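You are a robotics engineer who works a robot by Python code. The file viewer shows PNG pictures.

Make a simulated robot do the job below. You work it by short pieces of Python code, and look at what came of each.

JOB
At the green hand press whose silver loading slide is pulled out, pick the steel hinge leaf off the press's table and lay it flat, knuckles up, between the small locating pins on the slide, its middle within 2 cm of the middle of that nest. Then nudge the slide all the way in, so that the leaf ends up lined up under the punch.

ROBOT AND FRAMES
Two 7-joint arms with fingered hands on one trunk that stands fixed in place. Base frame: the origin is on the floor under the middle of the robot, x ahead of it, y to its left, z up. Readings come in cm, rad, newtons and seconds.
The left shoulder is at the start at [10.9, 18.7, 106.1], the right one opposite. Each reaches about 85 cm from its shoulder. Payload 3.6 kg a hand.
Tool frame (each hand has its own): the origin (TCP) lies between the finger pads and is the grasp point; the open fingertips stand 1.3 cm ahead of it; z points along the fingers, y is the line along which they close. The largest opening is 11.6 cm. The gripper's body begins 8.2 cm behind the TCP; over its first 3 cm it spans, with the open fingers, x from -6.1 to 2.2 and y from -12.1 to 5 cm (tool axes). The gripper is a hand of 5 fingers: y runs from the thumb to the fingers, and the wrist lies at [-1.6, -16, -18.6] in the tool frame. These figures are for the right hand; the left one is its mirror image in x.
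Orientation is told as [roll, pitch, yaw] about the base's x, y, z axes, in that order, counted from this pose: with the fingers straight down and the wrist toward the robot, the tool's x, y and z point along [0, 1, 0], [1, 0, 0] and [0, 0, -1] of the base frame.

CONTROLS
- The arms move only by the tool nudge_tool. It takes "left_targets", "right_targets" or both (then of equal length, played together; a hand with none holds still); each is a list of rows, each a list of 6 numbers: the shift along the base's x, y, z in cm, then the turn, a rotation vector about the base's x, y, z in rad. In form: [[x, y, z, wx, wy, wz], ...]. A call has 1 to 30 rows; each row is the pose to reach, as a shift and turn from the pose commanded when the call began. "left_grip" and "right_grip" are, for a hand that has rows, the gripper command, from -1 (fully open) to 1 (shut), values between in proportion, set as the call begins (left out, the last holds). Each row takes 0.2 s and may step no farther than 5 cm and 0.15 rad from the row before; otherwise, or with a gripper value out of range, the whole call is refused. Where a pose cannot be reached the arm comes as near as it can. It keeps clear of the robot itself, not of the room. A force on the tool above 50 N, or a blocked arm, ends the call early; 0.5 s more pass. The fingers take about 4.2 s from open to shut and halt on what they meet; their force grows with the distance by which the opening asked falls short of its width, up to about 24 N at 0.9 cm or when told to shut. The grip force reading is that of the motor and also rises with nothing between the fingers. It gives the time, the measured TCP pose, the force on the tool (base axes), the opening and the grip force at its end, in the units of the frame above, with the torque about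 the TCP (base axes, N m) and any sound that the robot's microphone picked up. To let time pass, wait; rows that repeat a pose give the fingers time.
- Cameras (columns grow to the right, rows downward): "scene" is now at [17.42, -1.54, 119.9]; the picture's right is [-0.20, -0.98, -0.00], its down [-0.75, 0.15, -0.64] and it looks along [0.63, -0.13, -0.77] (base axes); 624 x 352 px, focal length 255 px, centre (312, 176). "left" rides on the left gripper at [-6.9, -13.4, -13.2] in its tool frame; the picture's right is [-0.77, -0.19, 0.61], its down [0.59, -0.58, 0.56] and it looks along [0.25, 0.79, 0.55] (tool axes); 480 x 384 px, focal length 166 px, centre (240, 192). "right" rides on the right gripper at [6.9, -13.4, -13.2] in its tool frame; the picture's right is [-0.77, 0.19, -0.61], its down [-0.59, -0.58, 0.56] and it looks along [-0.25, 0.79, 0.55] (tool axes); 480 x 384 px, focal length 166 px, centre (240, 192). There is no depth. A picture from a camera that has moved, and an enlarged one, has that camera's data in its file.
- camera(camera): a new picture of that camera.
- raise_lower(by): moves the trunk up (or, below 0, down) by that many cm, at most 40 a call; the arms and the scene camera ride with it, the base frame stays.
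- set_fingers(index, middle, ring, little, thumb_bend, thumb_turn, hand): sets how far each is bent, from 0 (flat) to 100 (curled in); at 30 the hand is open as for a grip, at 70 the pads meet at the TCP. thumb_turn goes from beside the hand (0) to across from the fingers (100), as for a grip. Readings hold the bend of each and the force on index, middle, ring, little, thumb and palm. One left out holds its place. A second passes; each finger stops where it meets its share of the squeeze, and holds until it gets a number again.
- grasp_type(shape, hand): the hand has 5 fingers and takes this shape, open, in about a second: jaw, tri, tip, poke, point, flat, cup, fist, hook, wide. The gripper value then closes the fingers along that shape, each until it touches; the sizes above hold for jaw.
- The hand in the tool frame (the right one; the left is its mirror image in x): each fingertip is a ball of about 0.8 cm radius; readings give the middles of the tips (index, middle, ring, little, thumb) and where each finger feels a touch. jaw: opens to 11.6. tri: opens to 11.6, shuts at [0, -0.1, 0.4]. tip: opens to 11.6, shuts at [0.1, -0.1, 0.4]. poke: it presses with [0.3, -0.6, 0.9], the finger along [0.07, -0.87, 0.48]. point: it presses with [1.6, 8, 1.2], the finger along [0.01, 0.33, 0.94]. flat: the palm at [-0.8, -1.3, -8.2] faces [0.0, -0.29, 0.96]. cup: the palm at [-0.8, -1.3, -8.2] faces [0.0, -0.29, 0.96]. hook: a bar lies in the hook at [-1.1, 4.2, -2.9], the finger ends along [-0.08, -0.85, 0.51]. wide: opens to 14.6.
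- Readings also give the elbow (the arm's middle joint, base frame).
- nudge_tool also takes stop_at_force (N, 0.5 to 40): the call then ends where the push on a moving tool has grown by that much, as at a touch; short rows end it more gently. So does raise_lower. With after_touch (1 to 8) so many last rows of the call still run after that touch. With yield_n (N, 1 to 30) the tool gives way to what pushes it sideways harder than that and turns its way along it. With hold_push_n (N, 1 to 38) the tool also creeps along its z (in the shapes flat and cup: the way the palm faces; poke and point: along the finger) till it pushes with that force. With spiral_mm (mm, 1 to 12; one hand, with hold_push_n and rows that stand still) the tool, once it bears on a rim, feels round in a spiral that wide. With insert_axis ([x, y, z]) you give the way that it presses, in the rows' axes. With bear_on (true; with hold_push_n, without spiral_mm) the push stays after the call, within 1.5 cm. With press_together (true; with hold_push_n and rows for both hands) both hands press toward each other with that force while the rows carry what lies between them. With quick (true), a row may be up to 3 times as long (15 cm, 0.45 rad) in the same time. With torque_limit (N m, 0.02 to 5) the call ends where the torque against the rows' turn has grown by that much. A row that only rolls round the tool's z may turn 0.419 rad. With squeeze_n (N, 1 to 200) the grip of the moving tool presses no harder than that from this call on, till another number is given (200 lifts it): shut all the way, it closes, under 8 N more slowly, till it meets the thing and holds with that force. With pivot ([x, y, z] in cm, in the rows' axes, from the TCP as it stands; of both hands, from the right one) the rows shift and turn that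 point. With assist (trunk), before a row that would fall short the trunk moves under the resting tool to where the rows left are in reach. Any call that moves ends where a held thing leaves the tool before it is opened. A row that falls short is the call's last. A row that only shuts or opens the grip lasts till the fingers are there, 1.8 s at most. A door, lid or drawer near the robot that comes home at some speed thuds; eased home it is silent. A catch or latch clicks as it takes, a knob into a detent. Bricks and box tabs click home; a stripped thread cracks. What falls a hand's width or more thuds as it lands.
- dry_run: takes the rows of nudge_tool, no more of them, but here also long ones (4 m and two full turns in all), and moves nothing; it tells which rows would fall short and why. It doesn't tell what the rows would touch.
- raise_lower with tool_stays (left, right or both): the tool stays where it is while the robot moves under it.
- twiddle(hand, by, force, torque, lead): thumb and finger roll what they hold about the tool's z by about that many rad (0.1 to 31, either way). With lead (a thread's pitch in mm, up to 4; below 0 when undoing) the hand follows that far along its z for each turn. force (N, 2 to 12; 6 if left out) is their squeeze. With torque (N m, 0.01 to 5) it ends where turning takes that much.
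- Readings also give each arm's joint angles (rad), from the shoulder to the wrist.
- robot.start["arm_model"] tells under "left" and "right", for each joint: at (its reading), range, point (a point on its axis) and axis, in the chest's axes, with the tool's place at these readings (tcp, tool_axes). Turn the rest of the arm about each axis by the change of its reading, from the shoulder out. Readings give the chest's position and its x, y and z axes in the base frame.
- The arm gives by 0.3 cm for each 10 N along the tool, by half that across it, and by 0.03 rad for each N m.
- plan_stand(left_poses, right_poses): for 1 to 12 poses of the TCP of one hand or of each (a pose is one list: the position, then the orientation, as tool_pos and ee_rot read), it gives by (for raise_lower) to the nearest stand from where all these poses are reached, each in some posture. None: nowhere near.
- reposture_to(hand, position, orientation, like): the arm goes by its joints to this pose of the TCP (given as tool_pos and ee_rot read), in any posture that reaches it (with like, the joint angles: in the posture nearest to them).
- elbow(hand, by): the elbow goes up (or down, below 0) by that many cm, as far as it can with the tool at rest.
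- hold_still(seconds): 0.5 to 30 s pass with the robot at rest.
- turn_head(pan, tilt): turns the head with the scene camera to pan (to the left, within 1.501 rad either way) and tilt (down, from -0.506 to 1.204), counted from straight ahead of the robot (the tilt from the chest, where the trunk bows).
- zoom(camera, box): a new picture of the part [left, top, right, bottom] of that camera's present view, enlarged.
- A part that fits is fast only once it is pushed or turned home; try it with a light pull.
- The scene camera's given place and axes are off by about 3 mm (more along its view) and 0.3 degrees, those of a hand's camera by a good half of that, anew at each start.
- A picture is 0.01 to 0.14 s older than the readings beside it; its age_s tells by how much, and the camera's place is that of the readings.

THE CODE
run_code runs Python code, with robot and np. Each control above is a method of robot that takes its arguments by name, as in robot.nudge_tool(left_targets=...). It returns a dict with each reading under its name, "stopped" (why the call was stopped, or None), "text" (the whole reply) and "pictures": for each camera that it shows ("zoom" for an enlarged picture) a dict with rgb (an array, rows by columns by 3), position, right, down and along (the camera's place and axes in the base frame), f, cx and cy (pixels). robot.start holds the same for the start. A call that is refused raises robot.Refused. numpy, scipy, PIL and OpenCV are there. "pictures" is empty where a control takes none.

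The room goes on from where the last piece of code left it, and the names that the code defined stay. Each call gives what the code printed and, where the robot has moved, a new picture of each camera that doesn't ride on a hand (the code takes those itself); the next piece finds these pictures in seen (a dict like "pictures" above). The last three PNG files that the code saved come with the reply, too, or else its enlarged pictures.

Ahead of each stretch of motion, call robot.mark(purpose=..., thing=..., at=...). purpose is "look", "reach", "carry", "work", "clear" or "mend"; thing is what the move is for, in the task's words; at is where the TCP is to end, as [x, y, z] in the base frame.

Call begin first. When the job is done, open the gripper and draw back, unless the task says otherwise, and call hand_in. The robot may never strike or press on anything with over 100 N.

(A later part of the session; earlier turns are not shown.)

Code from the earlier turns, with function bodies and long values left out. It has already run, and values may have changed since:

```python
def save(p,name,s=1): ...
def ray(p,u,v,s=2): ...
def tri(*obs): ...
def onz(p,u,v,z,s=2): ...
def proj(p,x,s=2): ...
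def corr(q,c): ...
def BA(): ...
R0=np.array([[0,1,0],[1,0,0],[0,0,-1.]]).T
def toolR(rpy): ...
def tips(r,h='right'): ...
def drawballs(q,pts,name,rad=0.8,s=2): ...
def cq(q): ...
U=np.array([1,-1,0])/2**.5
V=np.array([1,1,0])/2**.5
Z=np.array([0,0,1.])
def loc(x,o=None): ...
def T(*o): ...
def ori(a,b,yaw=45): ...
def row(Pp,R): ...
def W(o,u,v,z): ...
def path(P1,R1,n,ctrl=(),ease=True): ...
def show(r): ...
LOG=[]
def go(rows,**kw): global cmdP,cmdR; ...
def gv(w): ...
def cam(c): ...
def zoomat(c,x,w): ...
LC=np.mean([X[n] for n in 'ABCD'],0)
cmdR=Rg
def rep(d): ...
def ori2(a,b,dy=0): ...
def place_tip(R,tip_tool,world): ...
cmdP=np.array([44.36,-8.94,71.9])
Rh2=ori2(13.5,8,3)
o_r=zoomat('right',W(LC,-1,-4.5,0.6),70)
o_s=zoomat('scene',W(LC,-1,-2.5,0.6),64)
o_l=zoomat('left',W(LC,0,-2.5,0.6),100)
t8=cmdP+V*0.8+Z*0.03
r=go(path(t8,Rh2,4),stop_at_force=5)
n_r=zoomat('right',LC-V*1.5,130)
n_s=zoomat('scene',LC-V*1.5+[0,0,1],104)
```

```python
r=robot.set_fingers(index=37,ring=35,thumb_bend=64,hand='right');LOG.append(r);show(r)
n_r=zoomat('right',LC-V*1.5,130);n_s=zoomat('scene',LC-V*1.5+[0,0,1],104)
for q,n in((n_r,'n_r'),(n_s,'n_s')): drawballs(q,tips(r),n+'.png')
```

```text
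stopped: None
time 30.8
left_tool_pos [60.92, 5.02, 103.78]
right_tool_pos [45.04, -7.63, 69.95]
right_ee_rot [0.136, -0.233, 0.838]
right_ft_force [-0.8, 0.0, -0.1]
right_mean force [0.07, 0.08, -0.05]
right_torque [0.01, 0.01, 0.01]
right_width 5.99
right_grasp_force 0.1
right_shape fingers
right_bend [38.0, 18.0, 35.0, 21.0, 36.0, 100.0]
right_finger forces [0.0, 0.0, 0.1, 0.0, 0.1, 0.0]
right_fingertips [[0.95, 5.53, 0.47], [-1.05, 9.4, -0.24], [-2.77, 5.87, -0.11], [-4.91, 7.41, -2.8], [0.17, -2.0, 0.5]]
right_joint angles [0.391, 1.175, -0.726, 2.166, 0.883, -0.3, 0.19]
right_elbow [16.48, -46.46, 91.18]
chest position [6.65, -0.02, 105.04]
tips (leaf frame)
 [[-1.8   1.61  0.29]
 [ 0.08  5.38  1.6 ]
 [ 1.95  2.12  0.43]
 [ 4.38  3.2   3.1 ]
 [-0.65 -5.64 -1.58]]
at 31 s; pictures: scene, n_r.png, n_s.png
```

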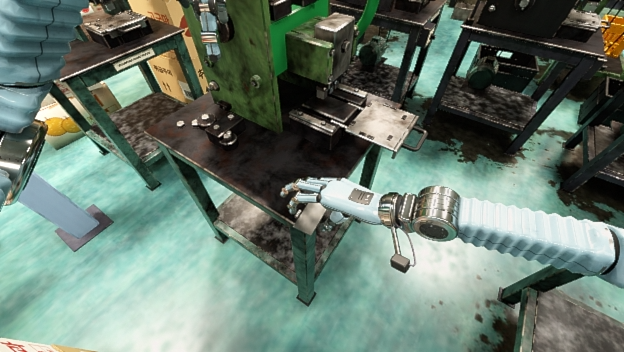

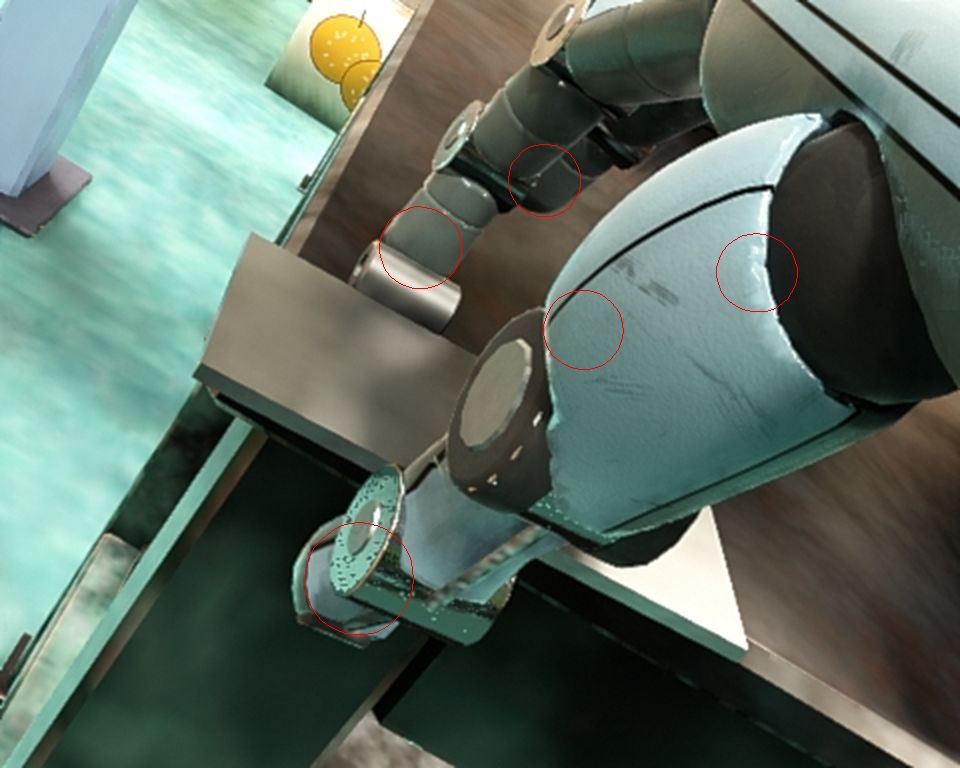

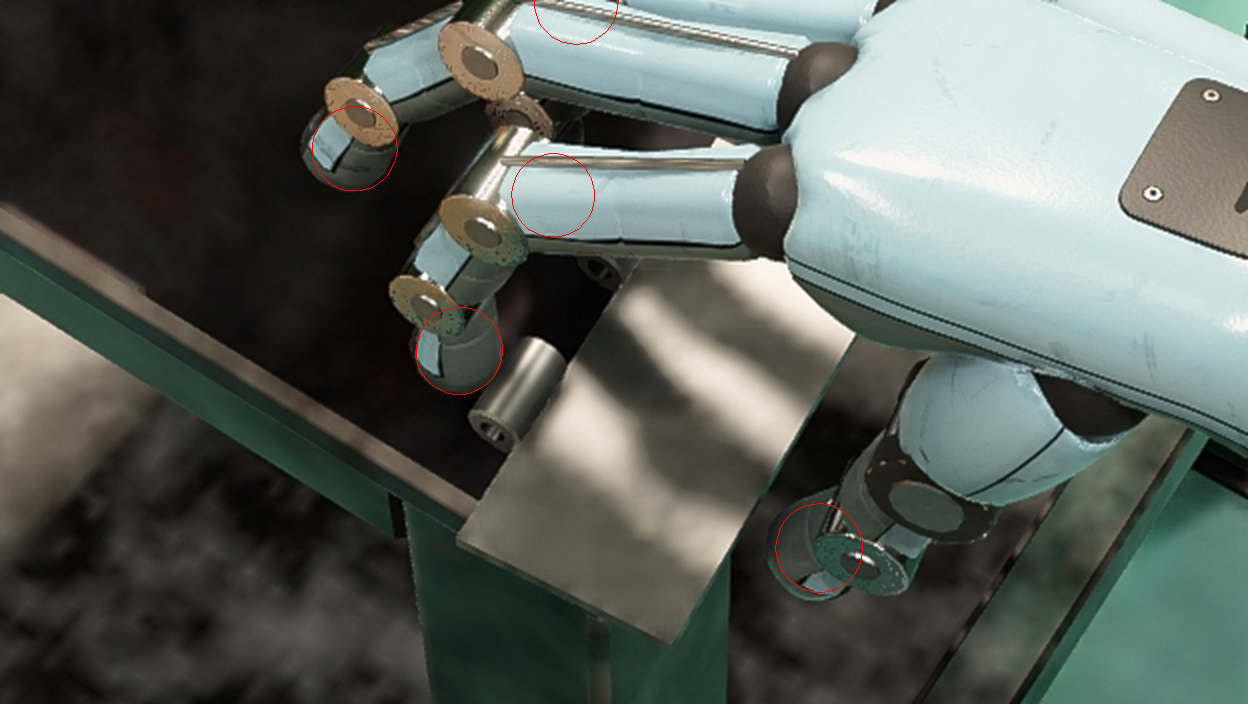

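```python
E=rep(dict(th=[(n_s,812,557),(n_r,343,577)],ip=[(n_s,860,563),(n_r,366,528)],mcp=[(n_s,926,510),(n_r,496,394)],C=[(n_s,671,643),(n_r,201,362)],D=[(n_s,457,538),(n_r,250,232)],nail=[(n_s,838,590),(n_r,335,632)]))
d=E['th']-E['ip'];print(np.degrees(np.arctan2(d[1],-d[2])));d=E['nail']-E['ip'];print(np.degrees(np.arctan2(d[1],-d[2])))
t9=cmdP+V*0.6+U*0.15
robot.mark(purpose='reach',thing='steel hinge leaf',at=list(map(float,t9)))
r=go(path(t9,Rh2,7),squeeze_n=22);show(r)
n_r=zoomat('right',LC-V*1.5,130);n_s=zoomat('scene',LC-V*1.5+[0,0,1],104)
for q,n in((n_r,'n_r'),(n_s,'n_s')): drawballs(q,tips(r),n+'.png')
```

```text
th [-0.82 -5.59 -1.75] [0.02, 0.02]
ip [-1.31 -6.84  0.12] [0.01, 0.01]
mcp [-1.39 -8.04  3.45] [0.03, 0.03]
C [-4.28 -4.8  -0.31] [0.02, 0.02]
D [-4.72 -0.46 -0.31] [0.02, 0.02]
nail [-0.7  -6.17 -2.29] [0.14, 0.14]
33.795373447238326
15.455719930427074
stopped: None
time 32.4
left_tool_pos [60.93, 5.02, 103.78]
right_tool_pos [45.53, -7.46, 69.89]
right_ee_rot [0.136, -0.233, 0.838]
right_ft_force [0.2, -0.2, -0.2]
right_torque [0.0, 0.04, 0.01]
right_width 6.9
right_grasp_force 0.1
right_shape fingers
right_bend [37.0, 18.0, 35.0, 21.0, 36.0, 100.0]
right_finger forces [0.0, 0.0, 0.0, 0.0, 0.0, 0.0]
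right_fingertips [[0.95, 5.53, 0.47], [-1.05, 9.4, -0.24], [-2.77, 5.87, -0.11], [-4.91, 7.41, -2.8], [0.06, -2.81, 0.67]]
right_joint angles [0.41, 1.162, -0.733, 2.152, 0.888, -0.309, 0.188]
right_elbow [17.15, -46.16, 91.06]
chest position [6.65, -0.02, 105.04]
tips (leaf frame)
 [[-1.57  2.07  0.23]
 [ 0.31  5.84  1.54]
 [ 2.17  2.59  0.37]
 [ 4.6   3.67  3.04]
 [-0.29 -5.91 -2.01]]
at 32 s; pictures: scene, n_r.png, n_s.png
```

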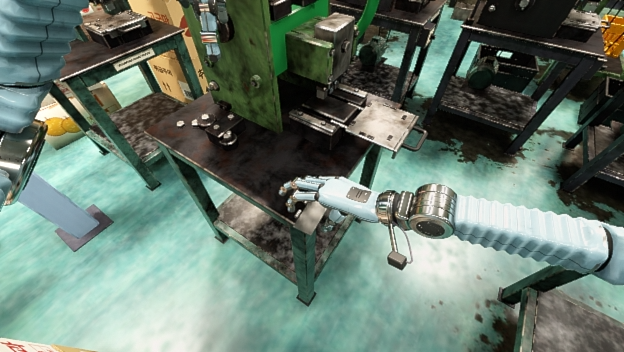

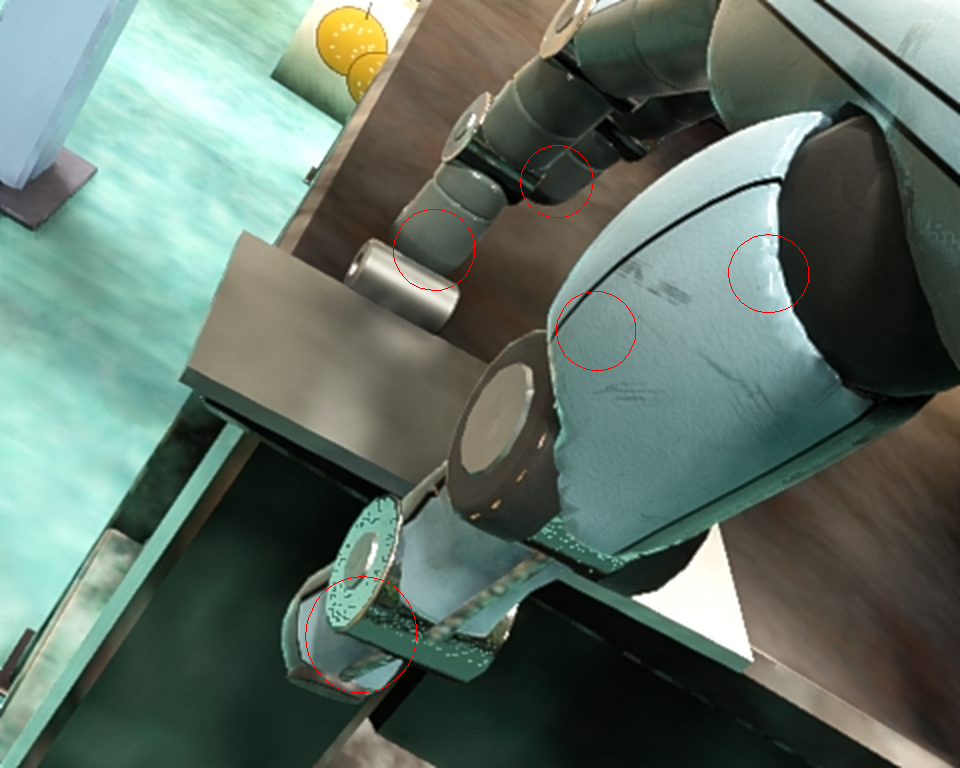

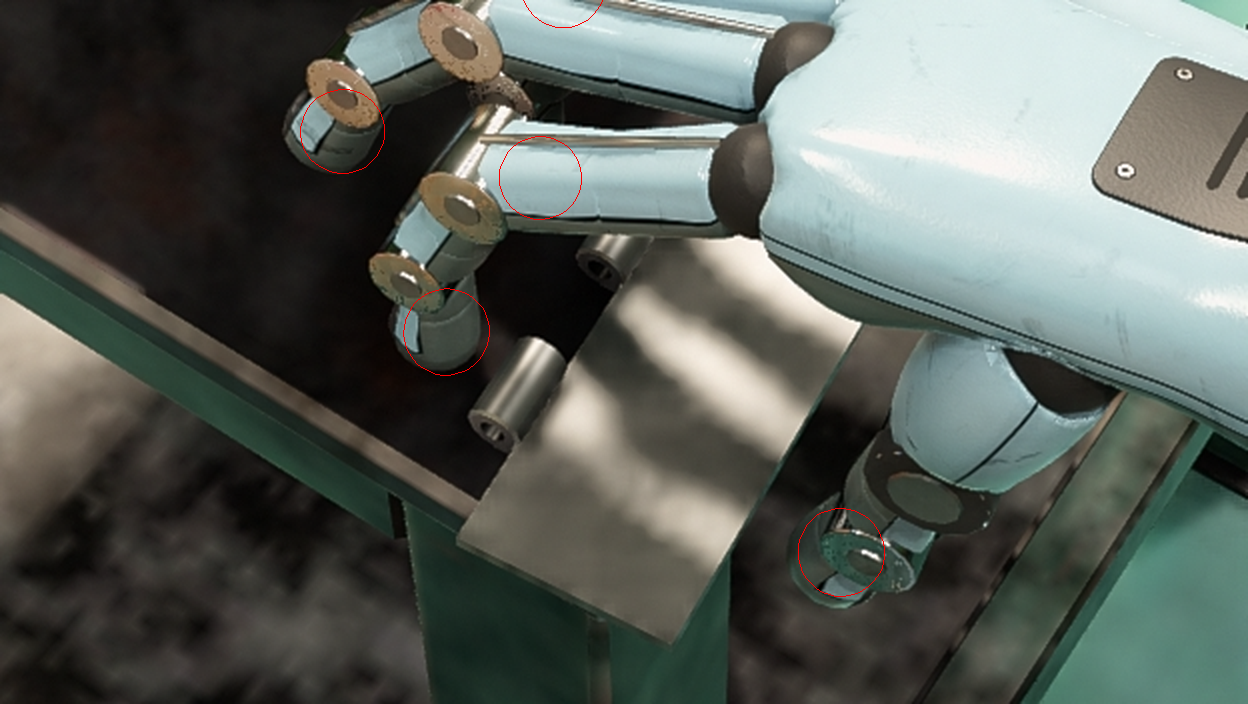

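```python
E=rep(dict(th=[(n_s,832,563),(n_r,337,634)],ip=[(n_s,869,560),(n_r,364,559)],mcp=[(n_s,924,499),(n_r,496,418)]))
d=E['th']-E['ip'];print(np.degrees(np.arctan2(d[1],-d[2])))
r=robot.hold_still(seconds=1.0);LOG.append(r);show(r)
n_r=zoomat('right',LC-V*1.5,130);n_s=zoomat('scene',LC-V*1.5+[0,0,1],104)
for q,n in((n_r,'n_r'),(n_s,'n_s')): drawballs(q,tips(r),n+'.png')
```

```text
th [-0.52 -5.84 -2.26] [0.05, 0.05]
ip [-1.15 -6.92 -0.03] [0.06, 0.06]
mcp [-1.21 -7.87  3.27] [0.03, 0.03]
25.770948636974694
stopped: None
time 33.4
left_tool_pos [60.92, 5.01, 103.78]
right_tool_pos [45.52, -7.45, 69.9]
right_ee_rot [0.136, -0.233, 0.838]
right_ft_force [0.0, 1.1, 0.5]
right_mean force [0.15, -0.1, -0.04]
right_torque [-0.02, -0.02, 0.01]
right_width 6.89
right_grasp_force 0.1
right_shape fingers
right_bend [37.0, 18.0, 35.0, 21.0, 36.0, 100.0]
right_finger forces [0.0, 0.0, 0.0, 0.1, 0.1, 0.0]
right_fingertips [[0.95, 5.53, 0.47], [-1.05, 9.4, -0.24], [-2.77, 5.87, -0.11], [-4.91, 7.41, -2.8], [0.06, -2.81, 0.67]]
right_joint angles [0.41, 1.162, -0.733, 2.152, 0.888, -0.309, 0.188]
right_elbow [17.15, -46.16, 91.06]
chest position [6.65, -0.03, 105.04]
tips (leaf frame)
 [[-1.59  2.07  0.24]
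 [ 0.3   5.84  1.55]
 [ 2.16  2.59  0.38]
 [ 4.59  3.67  3.05]
 [-0.31 -5.91 -2.  ]]
at 33 s; pictures: scene, n_r.png, n_s.png
```

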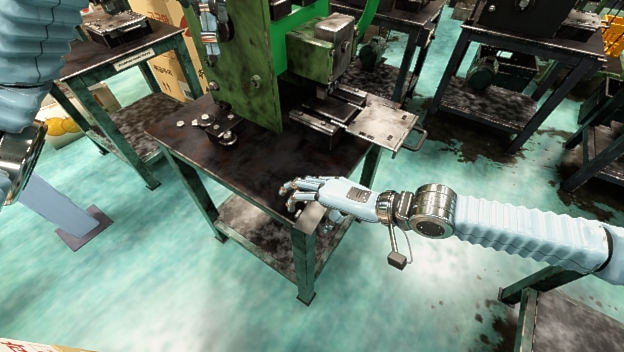

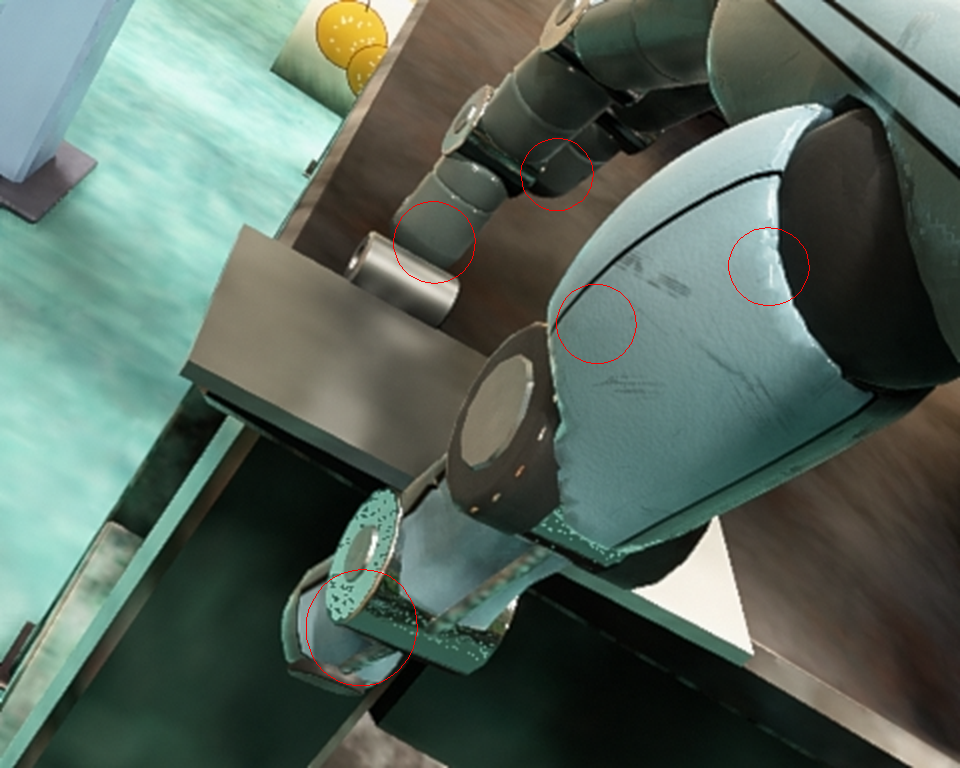

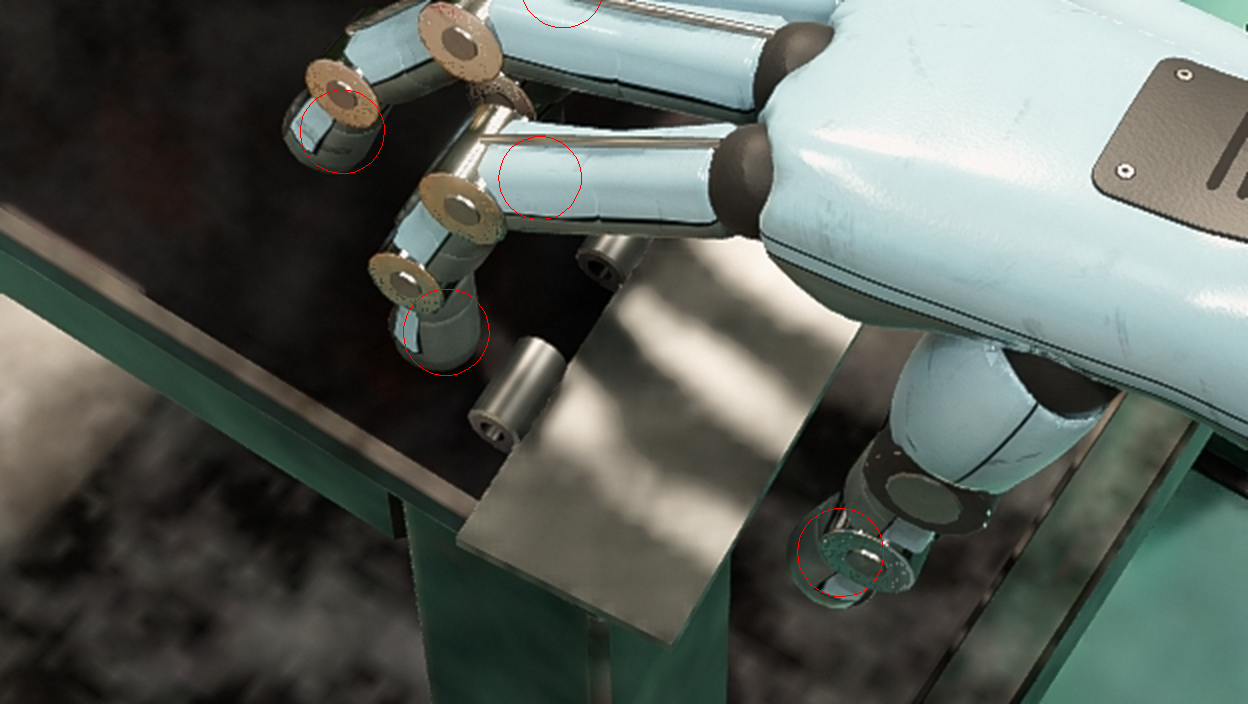

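```python
print(cmdP, n_r['position']-toolR(r['right_ee_rot'])@[6.9,-13.4,-13.2])
Rh3=ori2(8,8,4)
tt=[0.06,-2.81,0.67]
ta=place_tip(Rh3,tt,W(LC,-0.55,-4.9,0))
zi=(ta+Rh3.apply(R0@np.array([0.9,3.7,0.5])))[2]-LC[2]
t10=ta+Z*(0.24-zi);print(t10-cmdP, loc(t10+Rh3.apply(R0@np.array(tt))),loc(t10+Rh3.apply(R0@np.array([0.9,3.7,0.5]))),loc(t10+Rh3.apply(R0@np.array([-2.8,3.8,-0.05]))))
robot.mark(purpose='reach',thing='steel hinge leaf',at=list(map(float,t10)))
r=go(path(t10,Rh3,5));show(r)
r=robot.set_fingers(index=48,ring=47,thumb_bend=64,hand='right');LOG.append(r);show(r)
n_r=zoomat('right',LC-V*1.5,130);n_s=zoomat('scene',LC-V*1.5+[0,0,1],104)
for q,n in((n_r,'n_r'),(n_s,'n_s')): drawballs(q,tips(r),n+'.png')
```

```text
[45.62 -7.45 69.86] [45.41 -7.41 69.94]
[0.49 0.99 0.85] [-0.55 -4.9  -0.95] [-1.8   1.43  0.24] [1.92 1.79 0.28]
stopped: None
time 34.9
left_tool_pos [60.93, 5.02, 103.79]
right_tool_pos [46.07, -6.28, 70.8]
right_ee_rot [0.137, -0.138, 0.853]
right_ft_force [0.3, 0.3, 0.4]
right_torque [0.01, -0.06, 0.0]
right_width 7.41
right_grasp_force 0.1
right_shape fingers
right_bend [37.0, 18.0, 35.0, 21.0, 36.0, 100.0]
right_finger forces [0.0, 0.0, 0.0, 0.0, 0.0, 0.0]
right_fingertips [[0.95, 5.53, 0.47], [-1.05, 9.4, -0.24], [-2.77, 5.87, -0.11], [-4.91, 7.41, -2.8], [0.01, -3.29, 0.75]]
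right_joint angles [0.517, 1.143, -0.744, 2.173, 0.918, -0.487, 0.243]
right_elbow [19.75, -45.63, 91.07]
chest position [6.65, -0.02, 105.04]
tips (leaf frame)
 [[-2.11  3.34  0.61]
 [-0.29  7.24  1.57]
 [ 1.62  3.92  0.73]
 [ 4.03  5.28  3.29]
 [-0.63 -5.26 -1.  ]]
stopped: None
time 36.2
left_tool_pos [60.93, 5.02, 103.78]
right_tool_pos [46.08, -6.28, 70.8]
right_ee_rot [0.137, -0.138, 0.853]
right_ft_force [0.5, -0.1, -0.9]
right_mean force [0.1, -0.09, 0.21]
right_torque [-0.01, 0.0, 0.0]
right_width 5.66
right_grasp_force 0.4
right_shape fingers
right_bend [48.0, 18.0, 47.0, 21.0, 69.0, 100.0]
right_finger forces [0.3, 0.0, 0.0, 0.0, 0.0, 0.1]
right_fingertips [[0.89, 3.88, 0.42], [-1.05, 9.4, -0.24], [-2.8, 4.15, -0.09], [-4.91, 7.41, -2.8], [0.01, -3.05, 0.66]]
right_touch [[0.91, 3.36, 0.37], None, None, None, None]
right_joint angles [0.515, 1.143, -0.744, 2.173, 0.916, -0.487, 0.243]
right_elbow [19.75, -45.63, 91.07]
chest position [6.65, -0.02, 105.04]
tips (leaf frame)
 [[-1.93  1.71  0.43]
 [-0.28  7.25  1.57]
 [ 1.77  2.23  0.47]
 [ 4.03  5.29  3.29]
 [-0.63 -5.03 -0.88]]
at 36 s; pictures: scene, n_r.png, n_s.png
```

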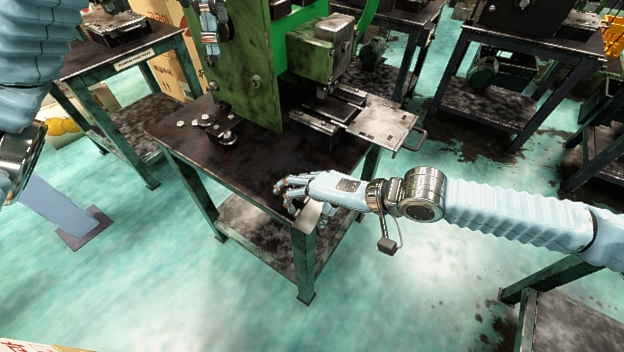

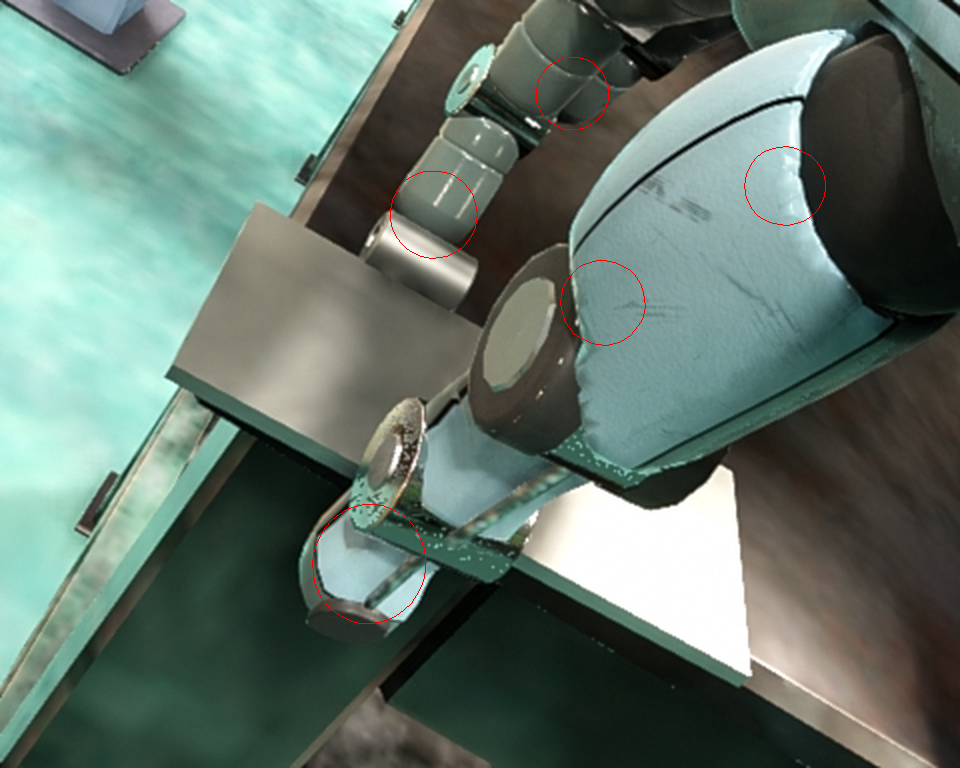

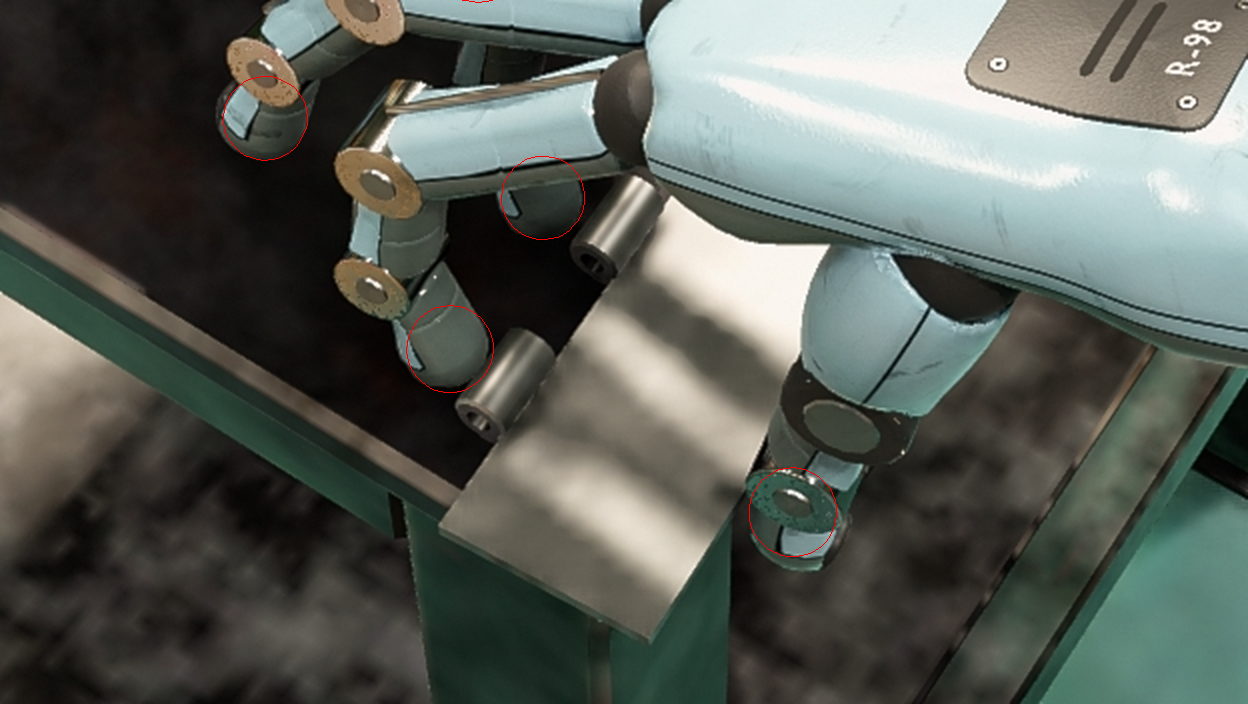

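```python
E=rep(dict(th=[(n_s,798,528),(n_r,359,567)],ip=[(n_s,793,501),(n_r,389,461)],mcp=[(n_s,841,426),(n_r,519,334)],C=[(n_s,648,637),(n_r,172,365)],D=[(n_s,439,524),(n_r,258,202)],nail=[(n_s,838,545),(n_r,350,619)],idx=[(n_s,447,348),(n_r,436,201)],kn=[(n_s,477,422),(n_r,374,239)]))
d=E['th']-E['ip'];print(np.degrees(np.arctan2(d[1],-d[2])));d=E['nail']-E['ip'];print(np.degrees(np.arctan2(d[1],-d[2])))
```

```text
th [-0.82 -5.28 -0.82] [0.05, 0.05]
ip [-1.5  -5.52  1.37] [0.02, 0.02]
mcp [-1.48 -6.35  4.68] [0.01, 0.01]
C [-4.47 -4.45 -0.14] [0.01, 0.01]
D [-4.73 -0.08 -0.14] [0.01, 0.01]
nail [-0.68 -6.05 -0.91] [0.04, 0.04]
idx [-2.06  1.66  0.72] [0.02, 0.02]
kn [-2.7   0.54  0.04] [0.02, 0.02]
6.367671471842551
-12.915670608615502
at 36 s; pictures: none, as the robot has not moved
```

```python
Rh4=ori2(15,8,4)
piv=cmdP+cmdR.apply(R0@np.array([0.9,3.9,0.45]))
t11=piv+(Rh4*cmdR.inv()).apply(cmdP-piv)-Z*0.08+V*0.3
robot.mark(purpose='reach',thing='steel hinge leaf',at=list(map(float,t11)))
r=go(path(t11,Rh4,4));show(r)
r=robot.set_fingers(index=56,ring=54,thumb_bend=64,hand='right');LOG.append(r);show(r)
n_r=zoomat('right',LC-V*1.5,130);n_s=zoomat('scene',LC-V*1.5+[0,0,1],104)
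for q,n in((n_r,'n_r'),(n_s,'n_s')): drawballs(q,tips(r),n+'.png')
```

```text
stopped: None
time 37.5
left_tool_pos [60.92, 5.01, 103.78]
right_tool_pos [46.41, -6.16, 70.23]
right_ee_rot [0.142, -0.256, 0.854]
right_ft_force [-0.1, -0.5, 0.7]
right_torque [-0.03, 0.04, 0.01]
right_width 5.64
right_grasp_force 0.6
right_shape fingers
right_bend [48.0, 18.0, 47.0, 21.0, 69.0, 100.0]
right_finger forces [0.0, 0.0, 0.0, 0.0, 0.2, 0.1]
right_fingertips [[0.89, 3.88, 0.42], [-1.05, 9.4, -0.24], [-2.8, 4.15, -0.09], [-4.91, 7.41, -2.8], [-0.01, -3.06, 0.82]]
right_joint angles [0.456, 1.136, -0.763, 2.128, 0.909, -0.297, 0.168]
right_elbow [18.45, -45.66, 90.37]
chest position [6.65, -0.03, 105.04]
tips (leaf frame)
 [[-1.78  1.97  0.32]
 [-0.13  7.34  2.08]
 [ 1.92  2.49  0.37]
 [ 4.21  5.2   3.5 ]
 [-0.49 -4.54 -1.94]]
stopped: None
time 38.8
left_tool_pos [60.87, 5.03, 103.8]
right_tool_pos [46.2, -6.11, 70.55]
right_ee_rot [0.137, -0.266, 0.854]
right_ft_force [-1.5, -0.2, 6.1]
right_mean force [0.11, 0.81, 3.99]
right_torque [0.14, -0.05, 0.05]
right_width 5.41
right_grasp_force 5.0
right_shape fingers
right_bend [57.0, 18.0, 54.0, 21.0, 37.0, 100.0]
right_finger forces [7.8, 0.0, 0.0, 0.0, 2.1, 0.0]
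right_fingertips [[0.77, 2.6, 0.53], [-1.05, 9.4, -0.24], [-2.67, 3.24, -0.05], [-4.91, 7.41, -2.8], [-0.12, -4.2, 0.82]]
right_touch [[0.52, 2.35, 1.0], None, None, None, [-0.03, -3.23, -0.38]]
right_joint angles [0.452, 1.14, -0.759, 2.133, 0.911, -0.288, 0.168]
right_elbow [18.21, -45.63, 90.8]
chest position [6.45, -0.14, 105.04]
tips (leaf frame)
 [[-1.77  0.66  0.22]
 [-0.31  7.2   2.5 ]
 [ 1.66  1.49  0.48]
 [ 4.02  5.05  3.91]
 [-0.49 -5.72 -1.97]]
at 39 s; pictures: scene, n_r.png, n_s.png
```

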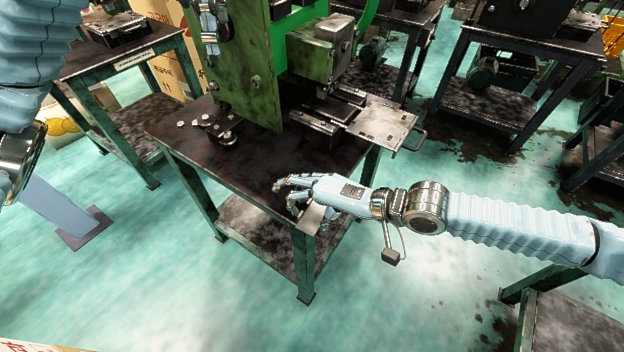

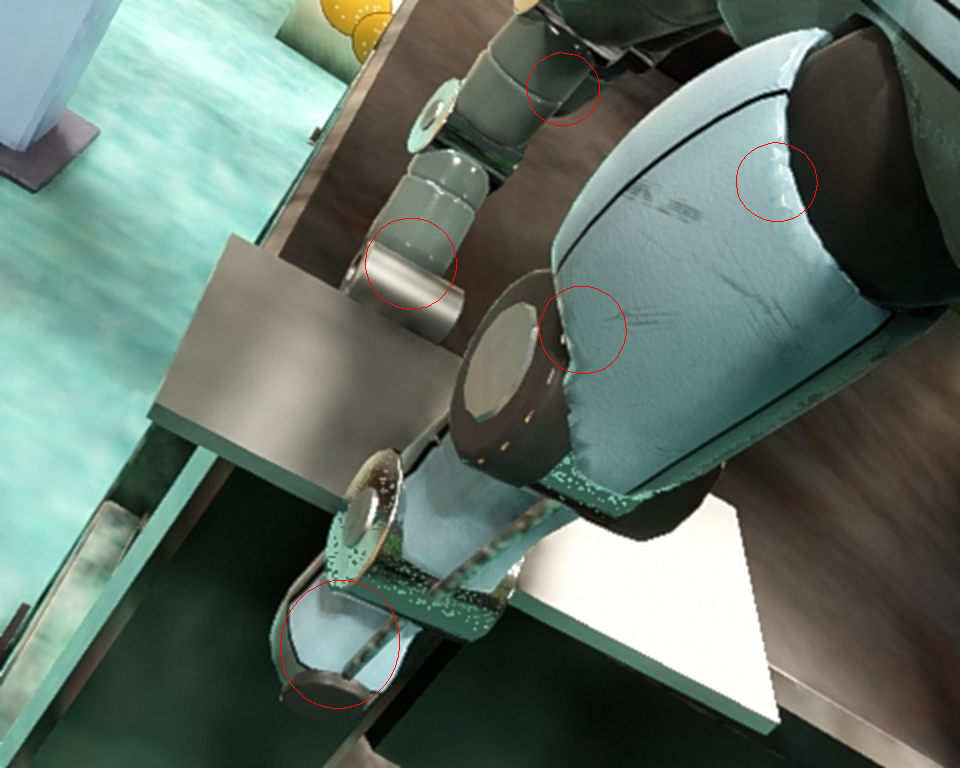

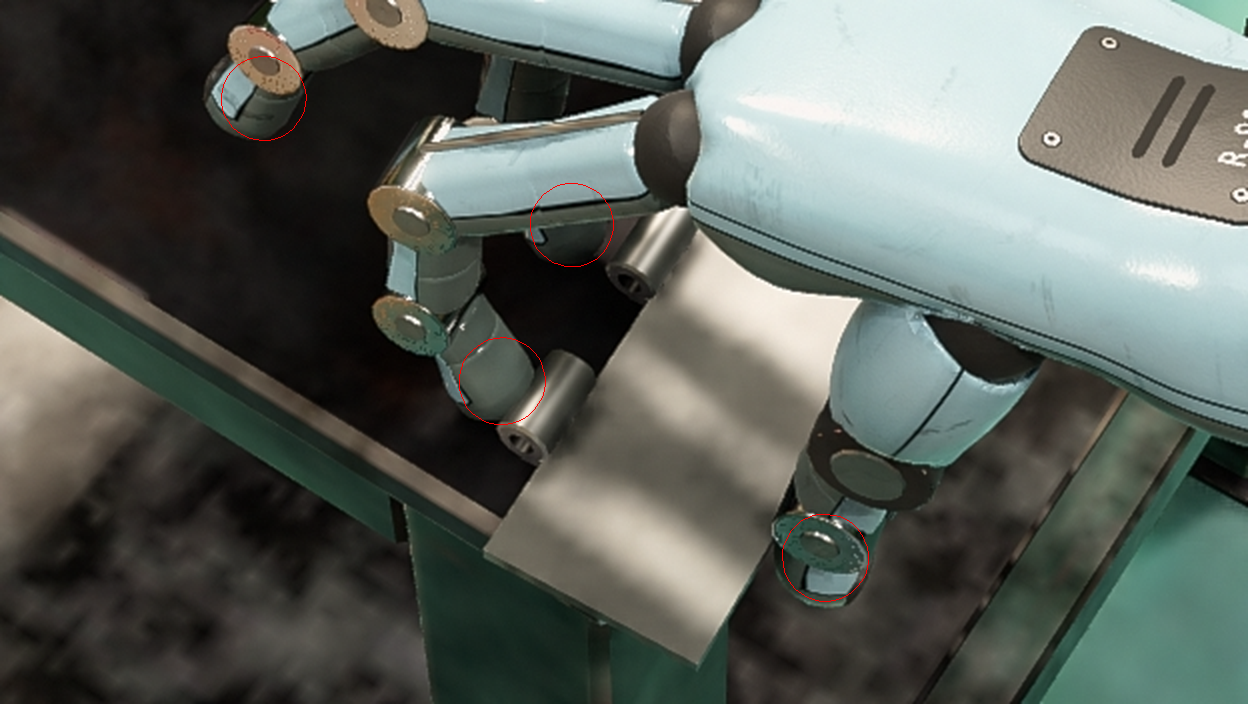

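```python
E=rep(dict(th=[(n_s,822,563),(n_r,333,645)],ip=[(n_s,820,543),(n_r,361,517)],mcp=[(n_s,867,475),(n_r,500,362)],C=[(n_s,697,664),(n_r,154,402)],D=[(n_s,483,552),(n_r,232,233)],nail=[(n_s,860,585),(n_r,322,692)],idx=[(n_s,495,383),(n_r,408,250)],kn=[(n_s,521,444),(n_r,353,272)]))
d=E['th']-E['ip'];print(np.degrees(np.arctan2(d[1],-d[2])));d=E['nail']-E['ip'];print(np.degrees(np.arctan2(d[1],-d[2])))
print(n_s['position'],n_r['position']-toolR(r['right_ee_rot'])@[6.9,-13.4,-13.2],cmdP)
print({n:loc(onz(cq(n_s),u,v,70.0))[:2] for n,(u,v) in dict(corner=(600,622),edge=(497,520)).items()})
```

```text
th [-0.55 -5.69 -2.09] [0.01, 0.01]
ip [-1.38 -6.06  0.26] [0.03, 0.03]
mcp [-1.42 -6.9   3.6 ] [0.01, 0.01]
C [-4.31 -5.37 -0.36] [0.04, 0.04]
D [-4.68 -1.   -0.17] [0.01, 0.01]
nail [-0.54 -6.52 -2.07] [0.02, 0.02]
idx [-1.96  0.68  0.39] [0.0, 0.0]
kn [-2.61 -0.35  0.03] [0.03, 0.03]
8.908256483829524
-11.159924337710928
[ 17.39  -1.52 119.85] [46.35 -6.04 70.57] [46.36 -6.2  70.15]
{'corner': array([-4.45, -3.4 ]), 'edge': array([-3.82, -0.66])}
at 39 s; pictures: none, as the robot has not moved
```

```python
t12=cmdP+V*0.8+Z*0.3
robot.mark(purpose='reach',thing='steel hinge leaf',at=list(map(float,t12)))
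r=go(path(t12,Rh4,4),squeeze_n=16);show(r)
r=robot.set_fingers(ring=58,thumb_bend=64,hand='right');LOG.append(r);show(r)
n_r=zoomat('right',LC-V*1.5,130);n_s=zoomat('scene',LC-V*1.5+[0,0,1],104)
for q,n in((n_r,'n_r'),(n_s,'n_s')): drawballs(q,tips(r),n+'.png')
```

```text
stopped: None
time 40.1
left_tool_pos [60.91, 5.02, 103.8]
right_tool_pos [46.88, -5.58, 70.59]
right_ee_rot [0.139, -0.265, 0.855]
right_ft_force [-0.2, -1.1, 1.0]
right_torque [0.03, 0.01, 0.0]
right_width 5.85
right_grasp_force 1.2
right_shape fingers
right_bend [57.0, 18.0, 54.0, 21.0, 37.0, 100.0]
right_finger forces [1.2, 0.1, 0.0, 0.1, 0.1, 0.0]
right_fingertips [[0.82, 2.64, 0.51], [-1.05, 9.4, -0.24], [-2.68, 3.26, -0.04], [-4.91, 7.41, -2.8], [-0.2, -4.55, 0.71]]
right_touch [[0.33, 2.66, 1.44], None, None, None, None]
right_joint angles [0.473, 1.119, -0.763, 2.117, 0.911, -0.305, 0.169]
right_elbow [18.76, -45.52, 90.25]
chest position [6.5, -0.16, 105.03]
tips (leaf frame)
 [[-1.72  1.54  0.29]
 [-0.21  8.06  2.53]
 [ 1.77  2.37  0.51]
 [ 4.12  5.91  3.94]
 [-0.26 -5.22 -1.92]]
stopped: None
time 41.3
left_tool_pos [60.92, 5.03, 103.78]
right_tool_pos [46.9, -5.53, 70.59]
right_ee_rot [0.136, -0.266, 0.856]
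right_ft_force [0.6, -0.2, 1.3]
right_mean force [-0.09, -0.07, 0.92]
right_torque [-0.06, -0.08, 0.05]
right_width 5.47
right_grasp_force 8.1
right_shape fingers
right_bend [55.0, 18.0, 58.0, 21.0, 37.0, 100.0]
right_finger forces [4.1, 0.0, 4.8, 0.0, 6.5, 0.0]
right_fingertips [[0.82, 2.94, 0.48], [-1.05, 9.4, -0.24], [-2.77, 2.58, -0.02], [-4.91, 7.41, -2.8], [-0.01, -3.97, 0.7]]
right_touch [[0.91, 2.45, 0.3], None, [-2.95, 2.16, 0.29], None, [0.02, -3.12, -0.39]]
right_joint angles [0.473, 1.117, -0.763, 2.117, 0.908, -0.307, 0.169]
right_elbow [18.56, -45.31, 90.17]
chest position [6.74, -0.03, 105.15]
tips (leaf frame)
 [[-1.76  1.87  0.4 ]
 [-0.24  8.11  2.54]
 [ 1.88  1.78  0.31]
 [ 4.09  5.96  3.96]
 [-0.5  -4.63 -1.74]]
at 41 s; pictures: scene, n_r.png, n_s.png
```

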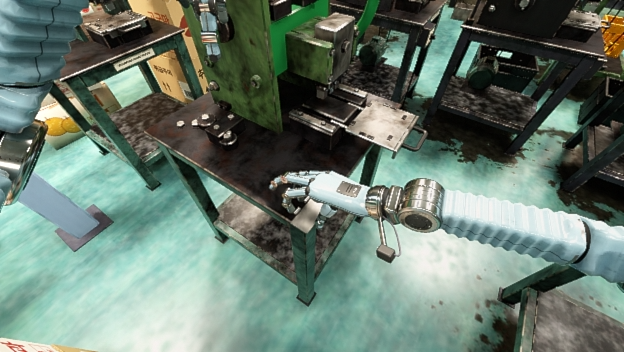

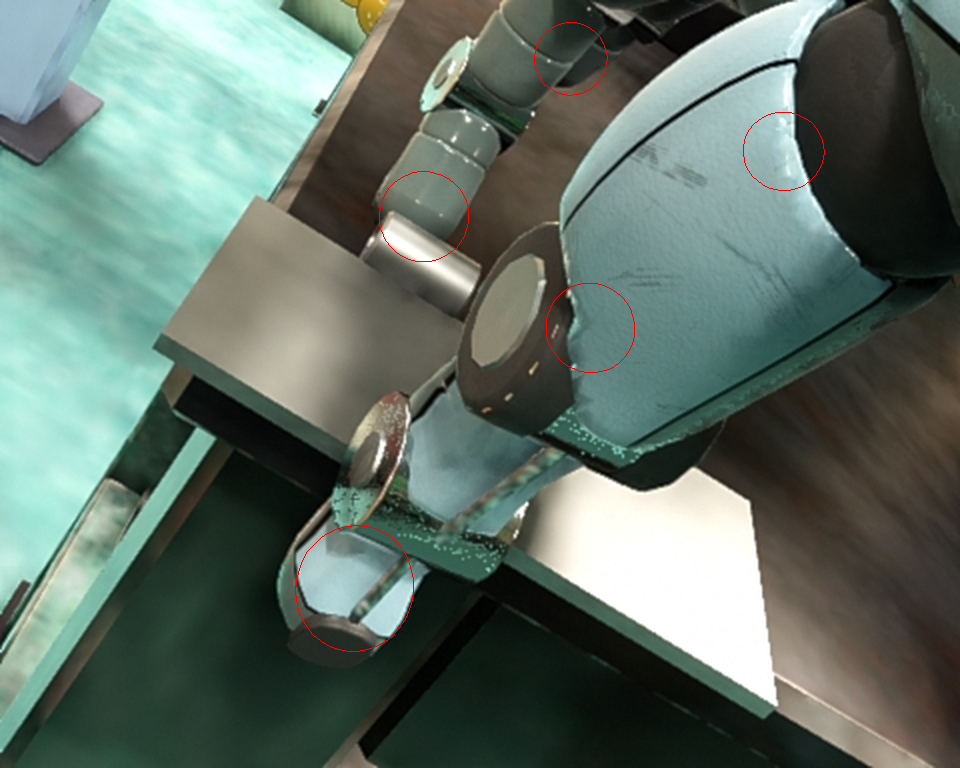

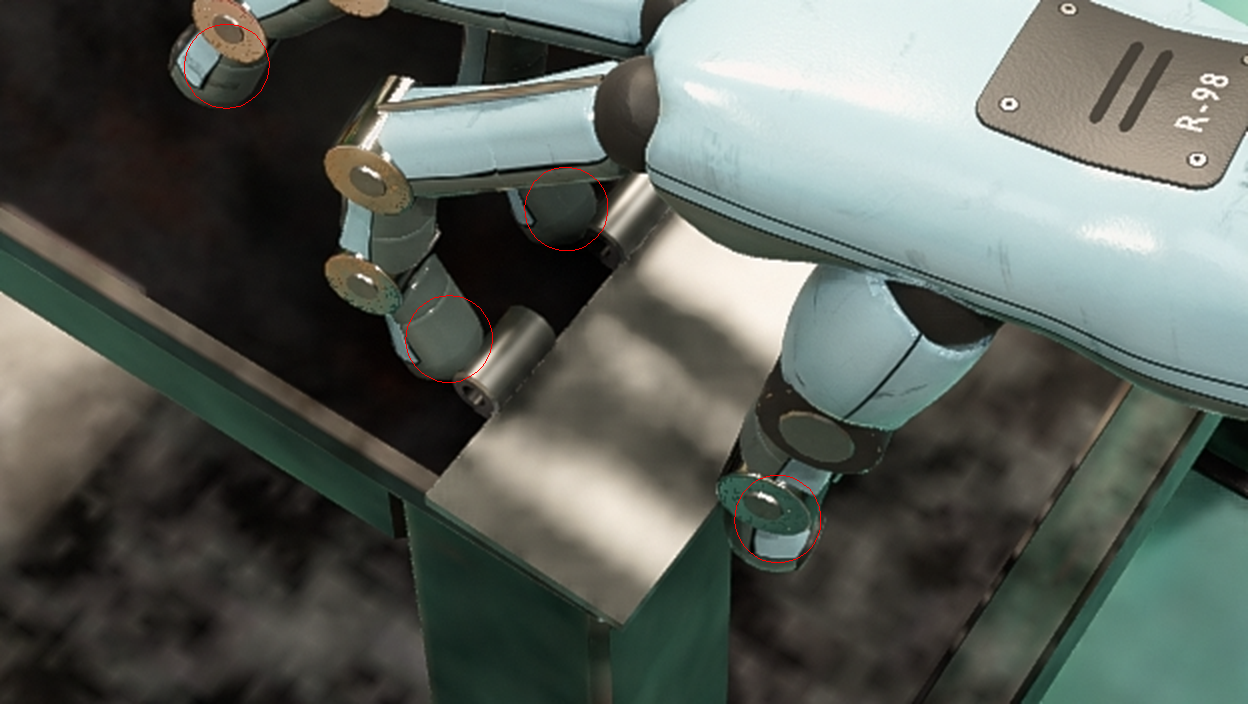

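```python
E=rep(dict(th=[(n_s,772,528),(n_r,341,596)],ip=[(n_s,762,505),(n_r,366,459)],mcp=[(n_s,817,436),(n_r,508,311)],C=[(n_s,619,623),(n_r,162,332)],D=[(n_s,425,495),(n_r,257,196)],idx=[(n_s,441,339),(n_r,420,203)],kn=[(n_s,475,397),(n_r,377,240)]))
d=E['th']-E['ip'];ang=np.degrees(np.arctan2(d[1],-d[2]));print(ang)
Pg=cmdP.copy()
t13=cmdP+Z*1.5
robot.mark(purpose='carry',thing='steel hinge leaf',at=list(map(float,t13)))
r=go(path(t13,Rh4,6));show(r)
p_r=zoomat('right',LC-V*1.5+Z*1.5,130);p_s=zoomat('scene',LC-V*1.5+[0,0,2.5],104)
for q,n in((p_r,'p_r'),(p_s,'p_s')): drawballs(q,tips(r),n+'.png')
```

```text
th [-0.57 -4.56 -2.06] [0.0, 0.0]
ip [-1.46 -4.84  0.34] [0.05, 0.05]
mcp [-1.44 -5.86  3.73] [0.03, 0.03]
C [-4.52 -3.84 -0.31] [0.05, 0.05]
D [-4.42  0.5  -0.22] [0.05, 0.05]
idx [-1.94  1.92  0.57] [0.02, 0.02]
kn [-2.33  0.88  0.03] [0.0, 0.0]
6.6807249551235826
stopped: None
time 42.8
left_tool_pos [60.93, 5.01, 103.78]
right_tool_pos [46.89, -5.64, 72.05]
right_ee_rot [0.14, -0.263, 0.854]
right_ft_force [-0.9, 0.3, -1.3]
right_torque [0.04, 0.0, -0.01]
right_width 5.48
right_grasp_force 8.1
right_shape fingers
right_bend [56.0, 18.0, 59.0, 21.0, 37.0, 100.0]
right_finger forces [4.9, 0.0, 3.1, 0.0, 8.0, 0.1]
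right_fingertips [[0.89, 2.7, 0.36], [-1.05, 9.4, -0.24], [-2.87, 2.43, 0.02], [-4.91, 7.41, -2.8], [0.03, -4.22, 0.68]]
right_touch [[0.87, 2.22, 0.29], None, [-2.71, 1.94, -0.21], None, [-0.04, -3.3, -0.42]]
right_joint angles [0.475, 1.138, -0.733, 2.155, 0.915, -0.337, 0.197]
right_elbow [18.88, -45.62, 90.87]
chest position [6.75, -0.05, 105.15]
tips (leaf frame)
 [[-1.72  1.52  1.91]
 [-0.16  8.03  3.97]
 [ 2.06  1.57  1.66]
 [ 4.18  5.88  5.38]
 [-0.46 -4.98 -0.31]]
at 43 s; pictures: scene, p_r.png, p_s.png
```

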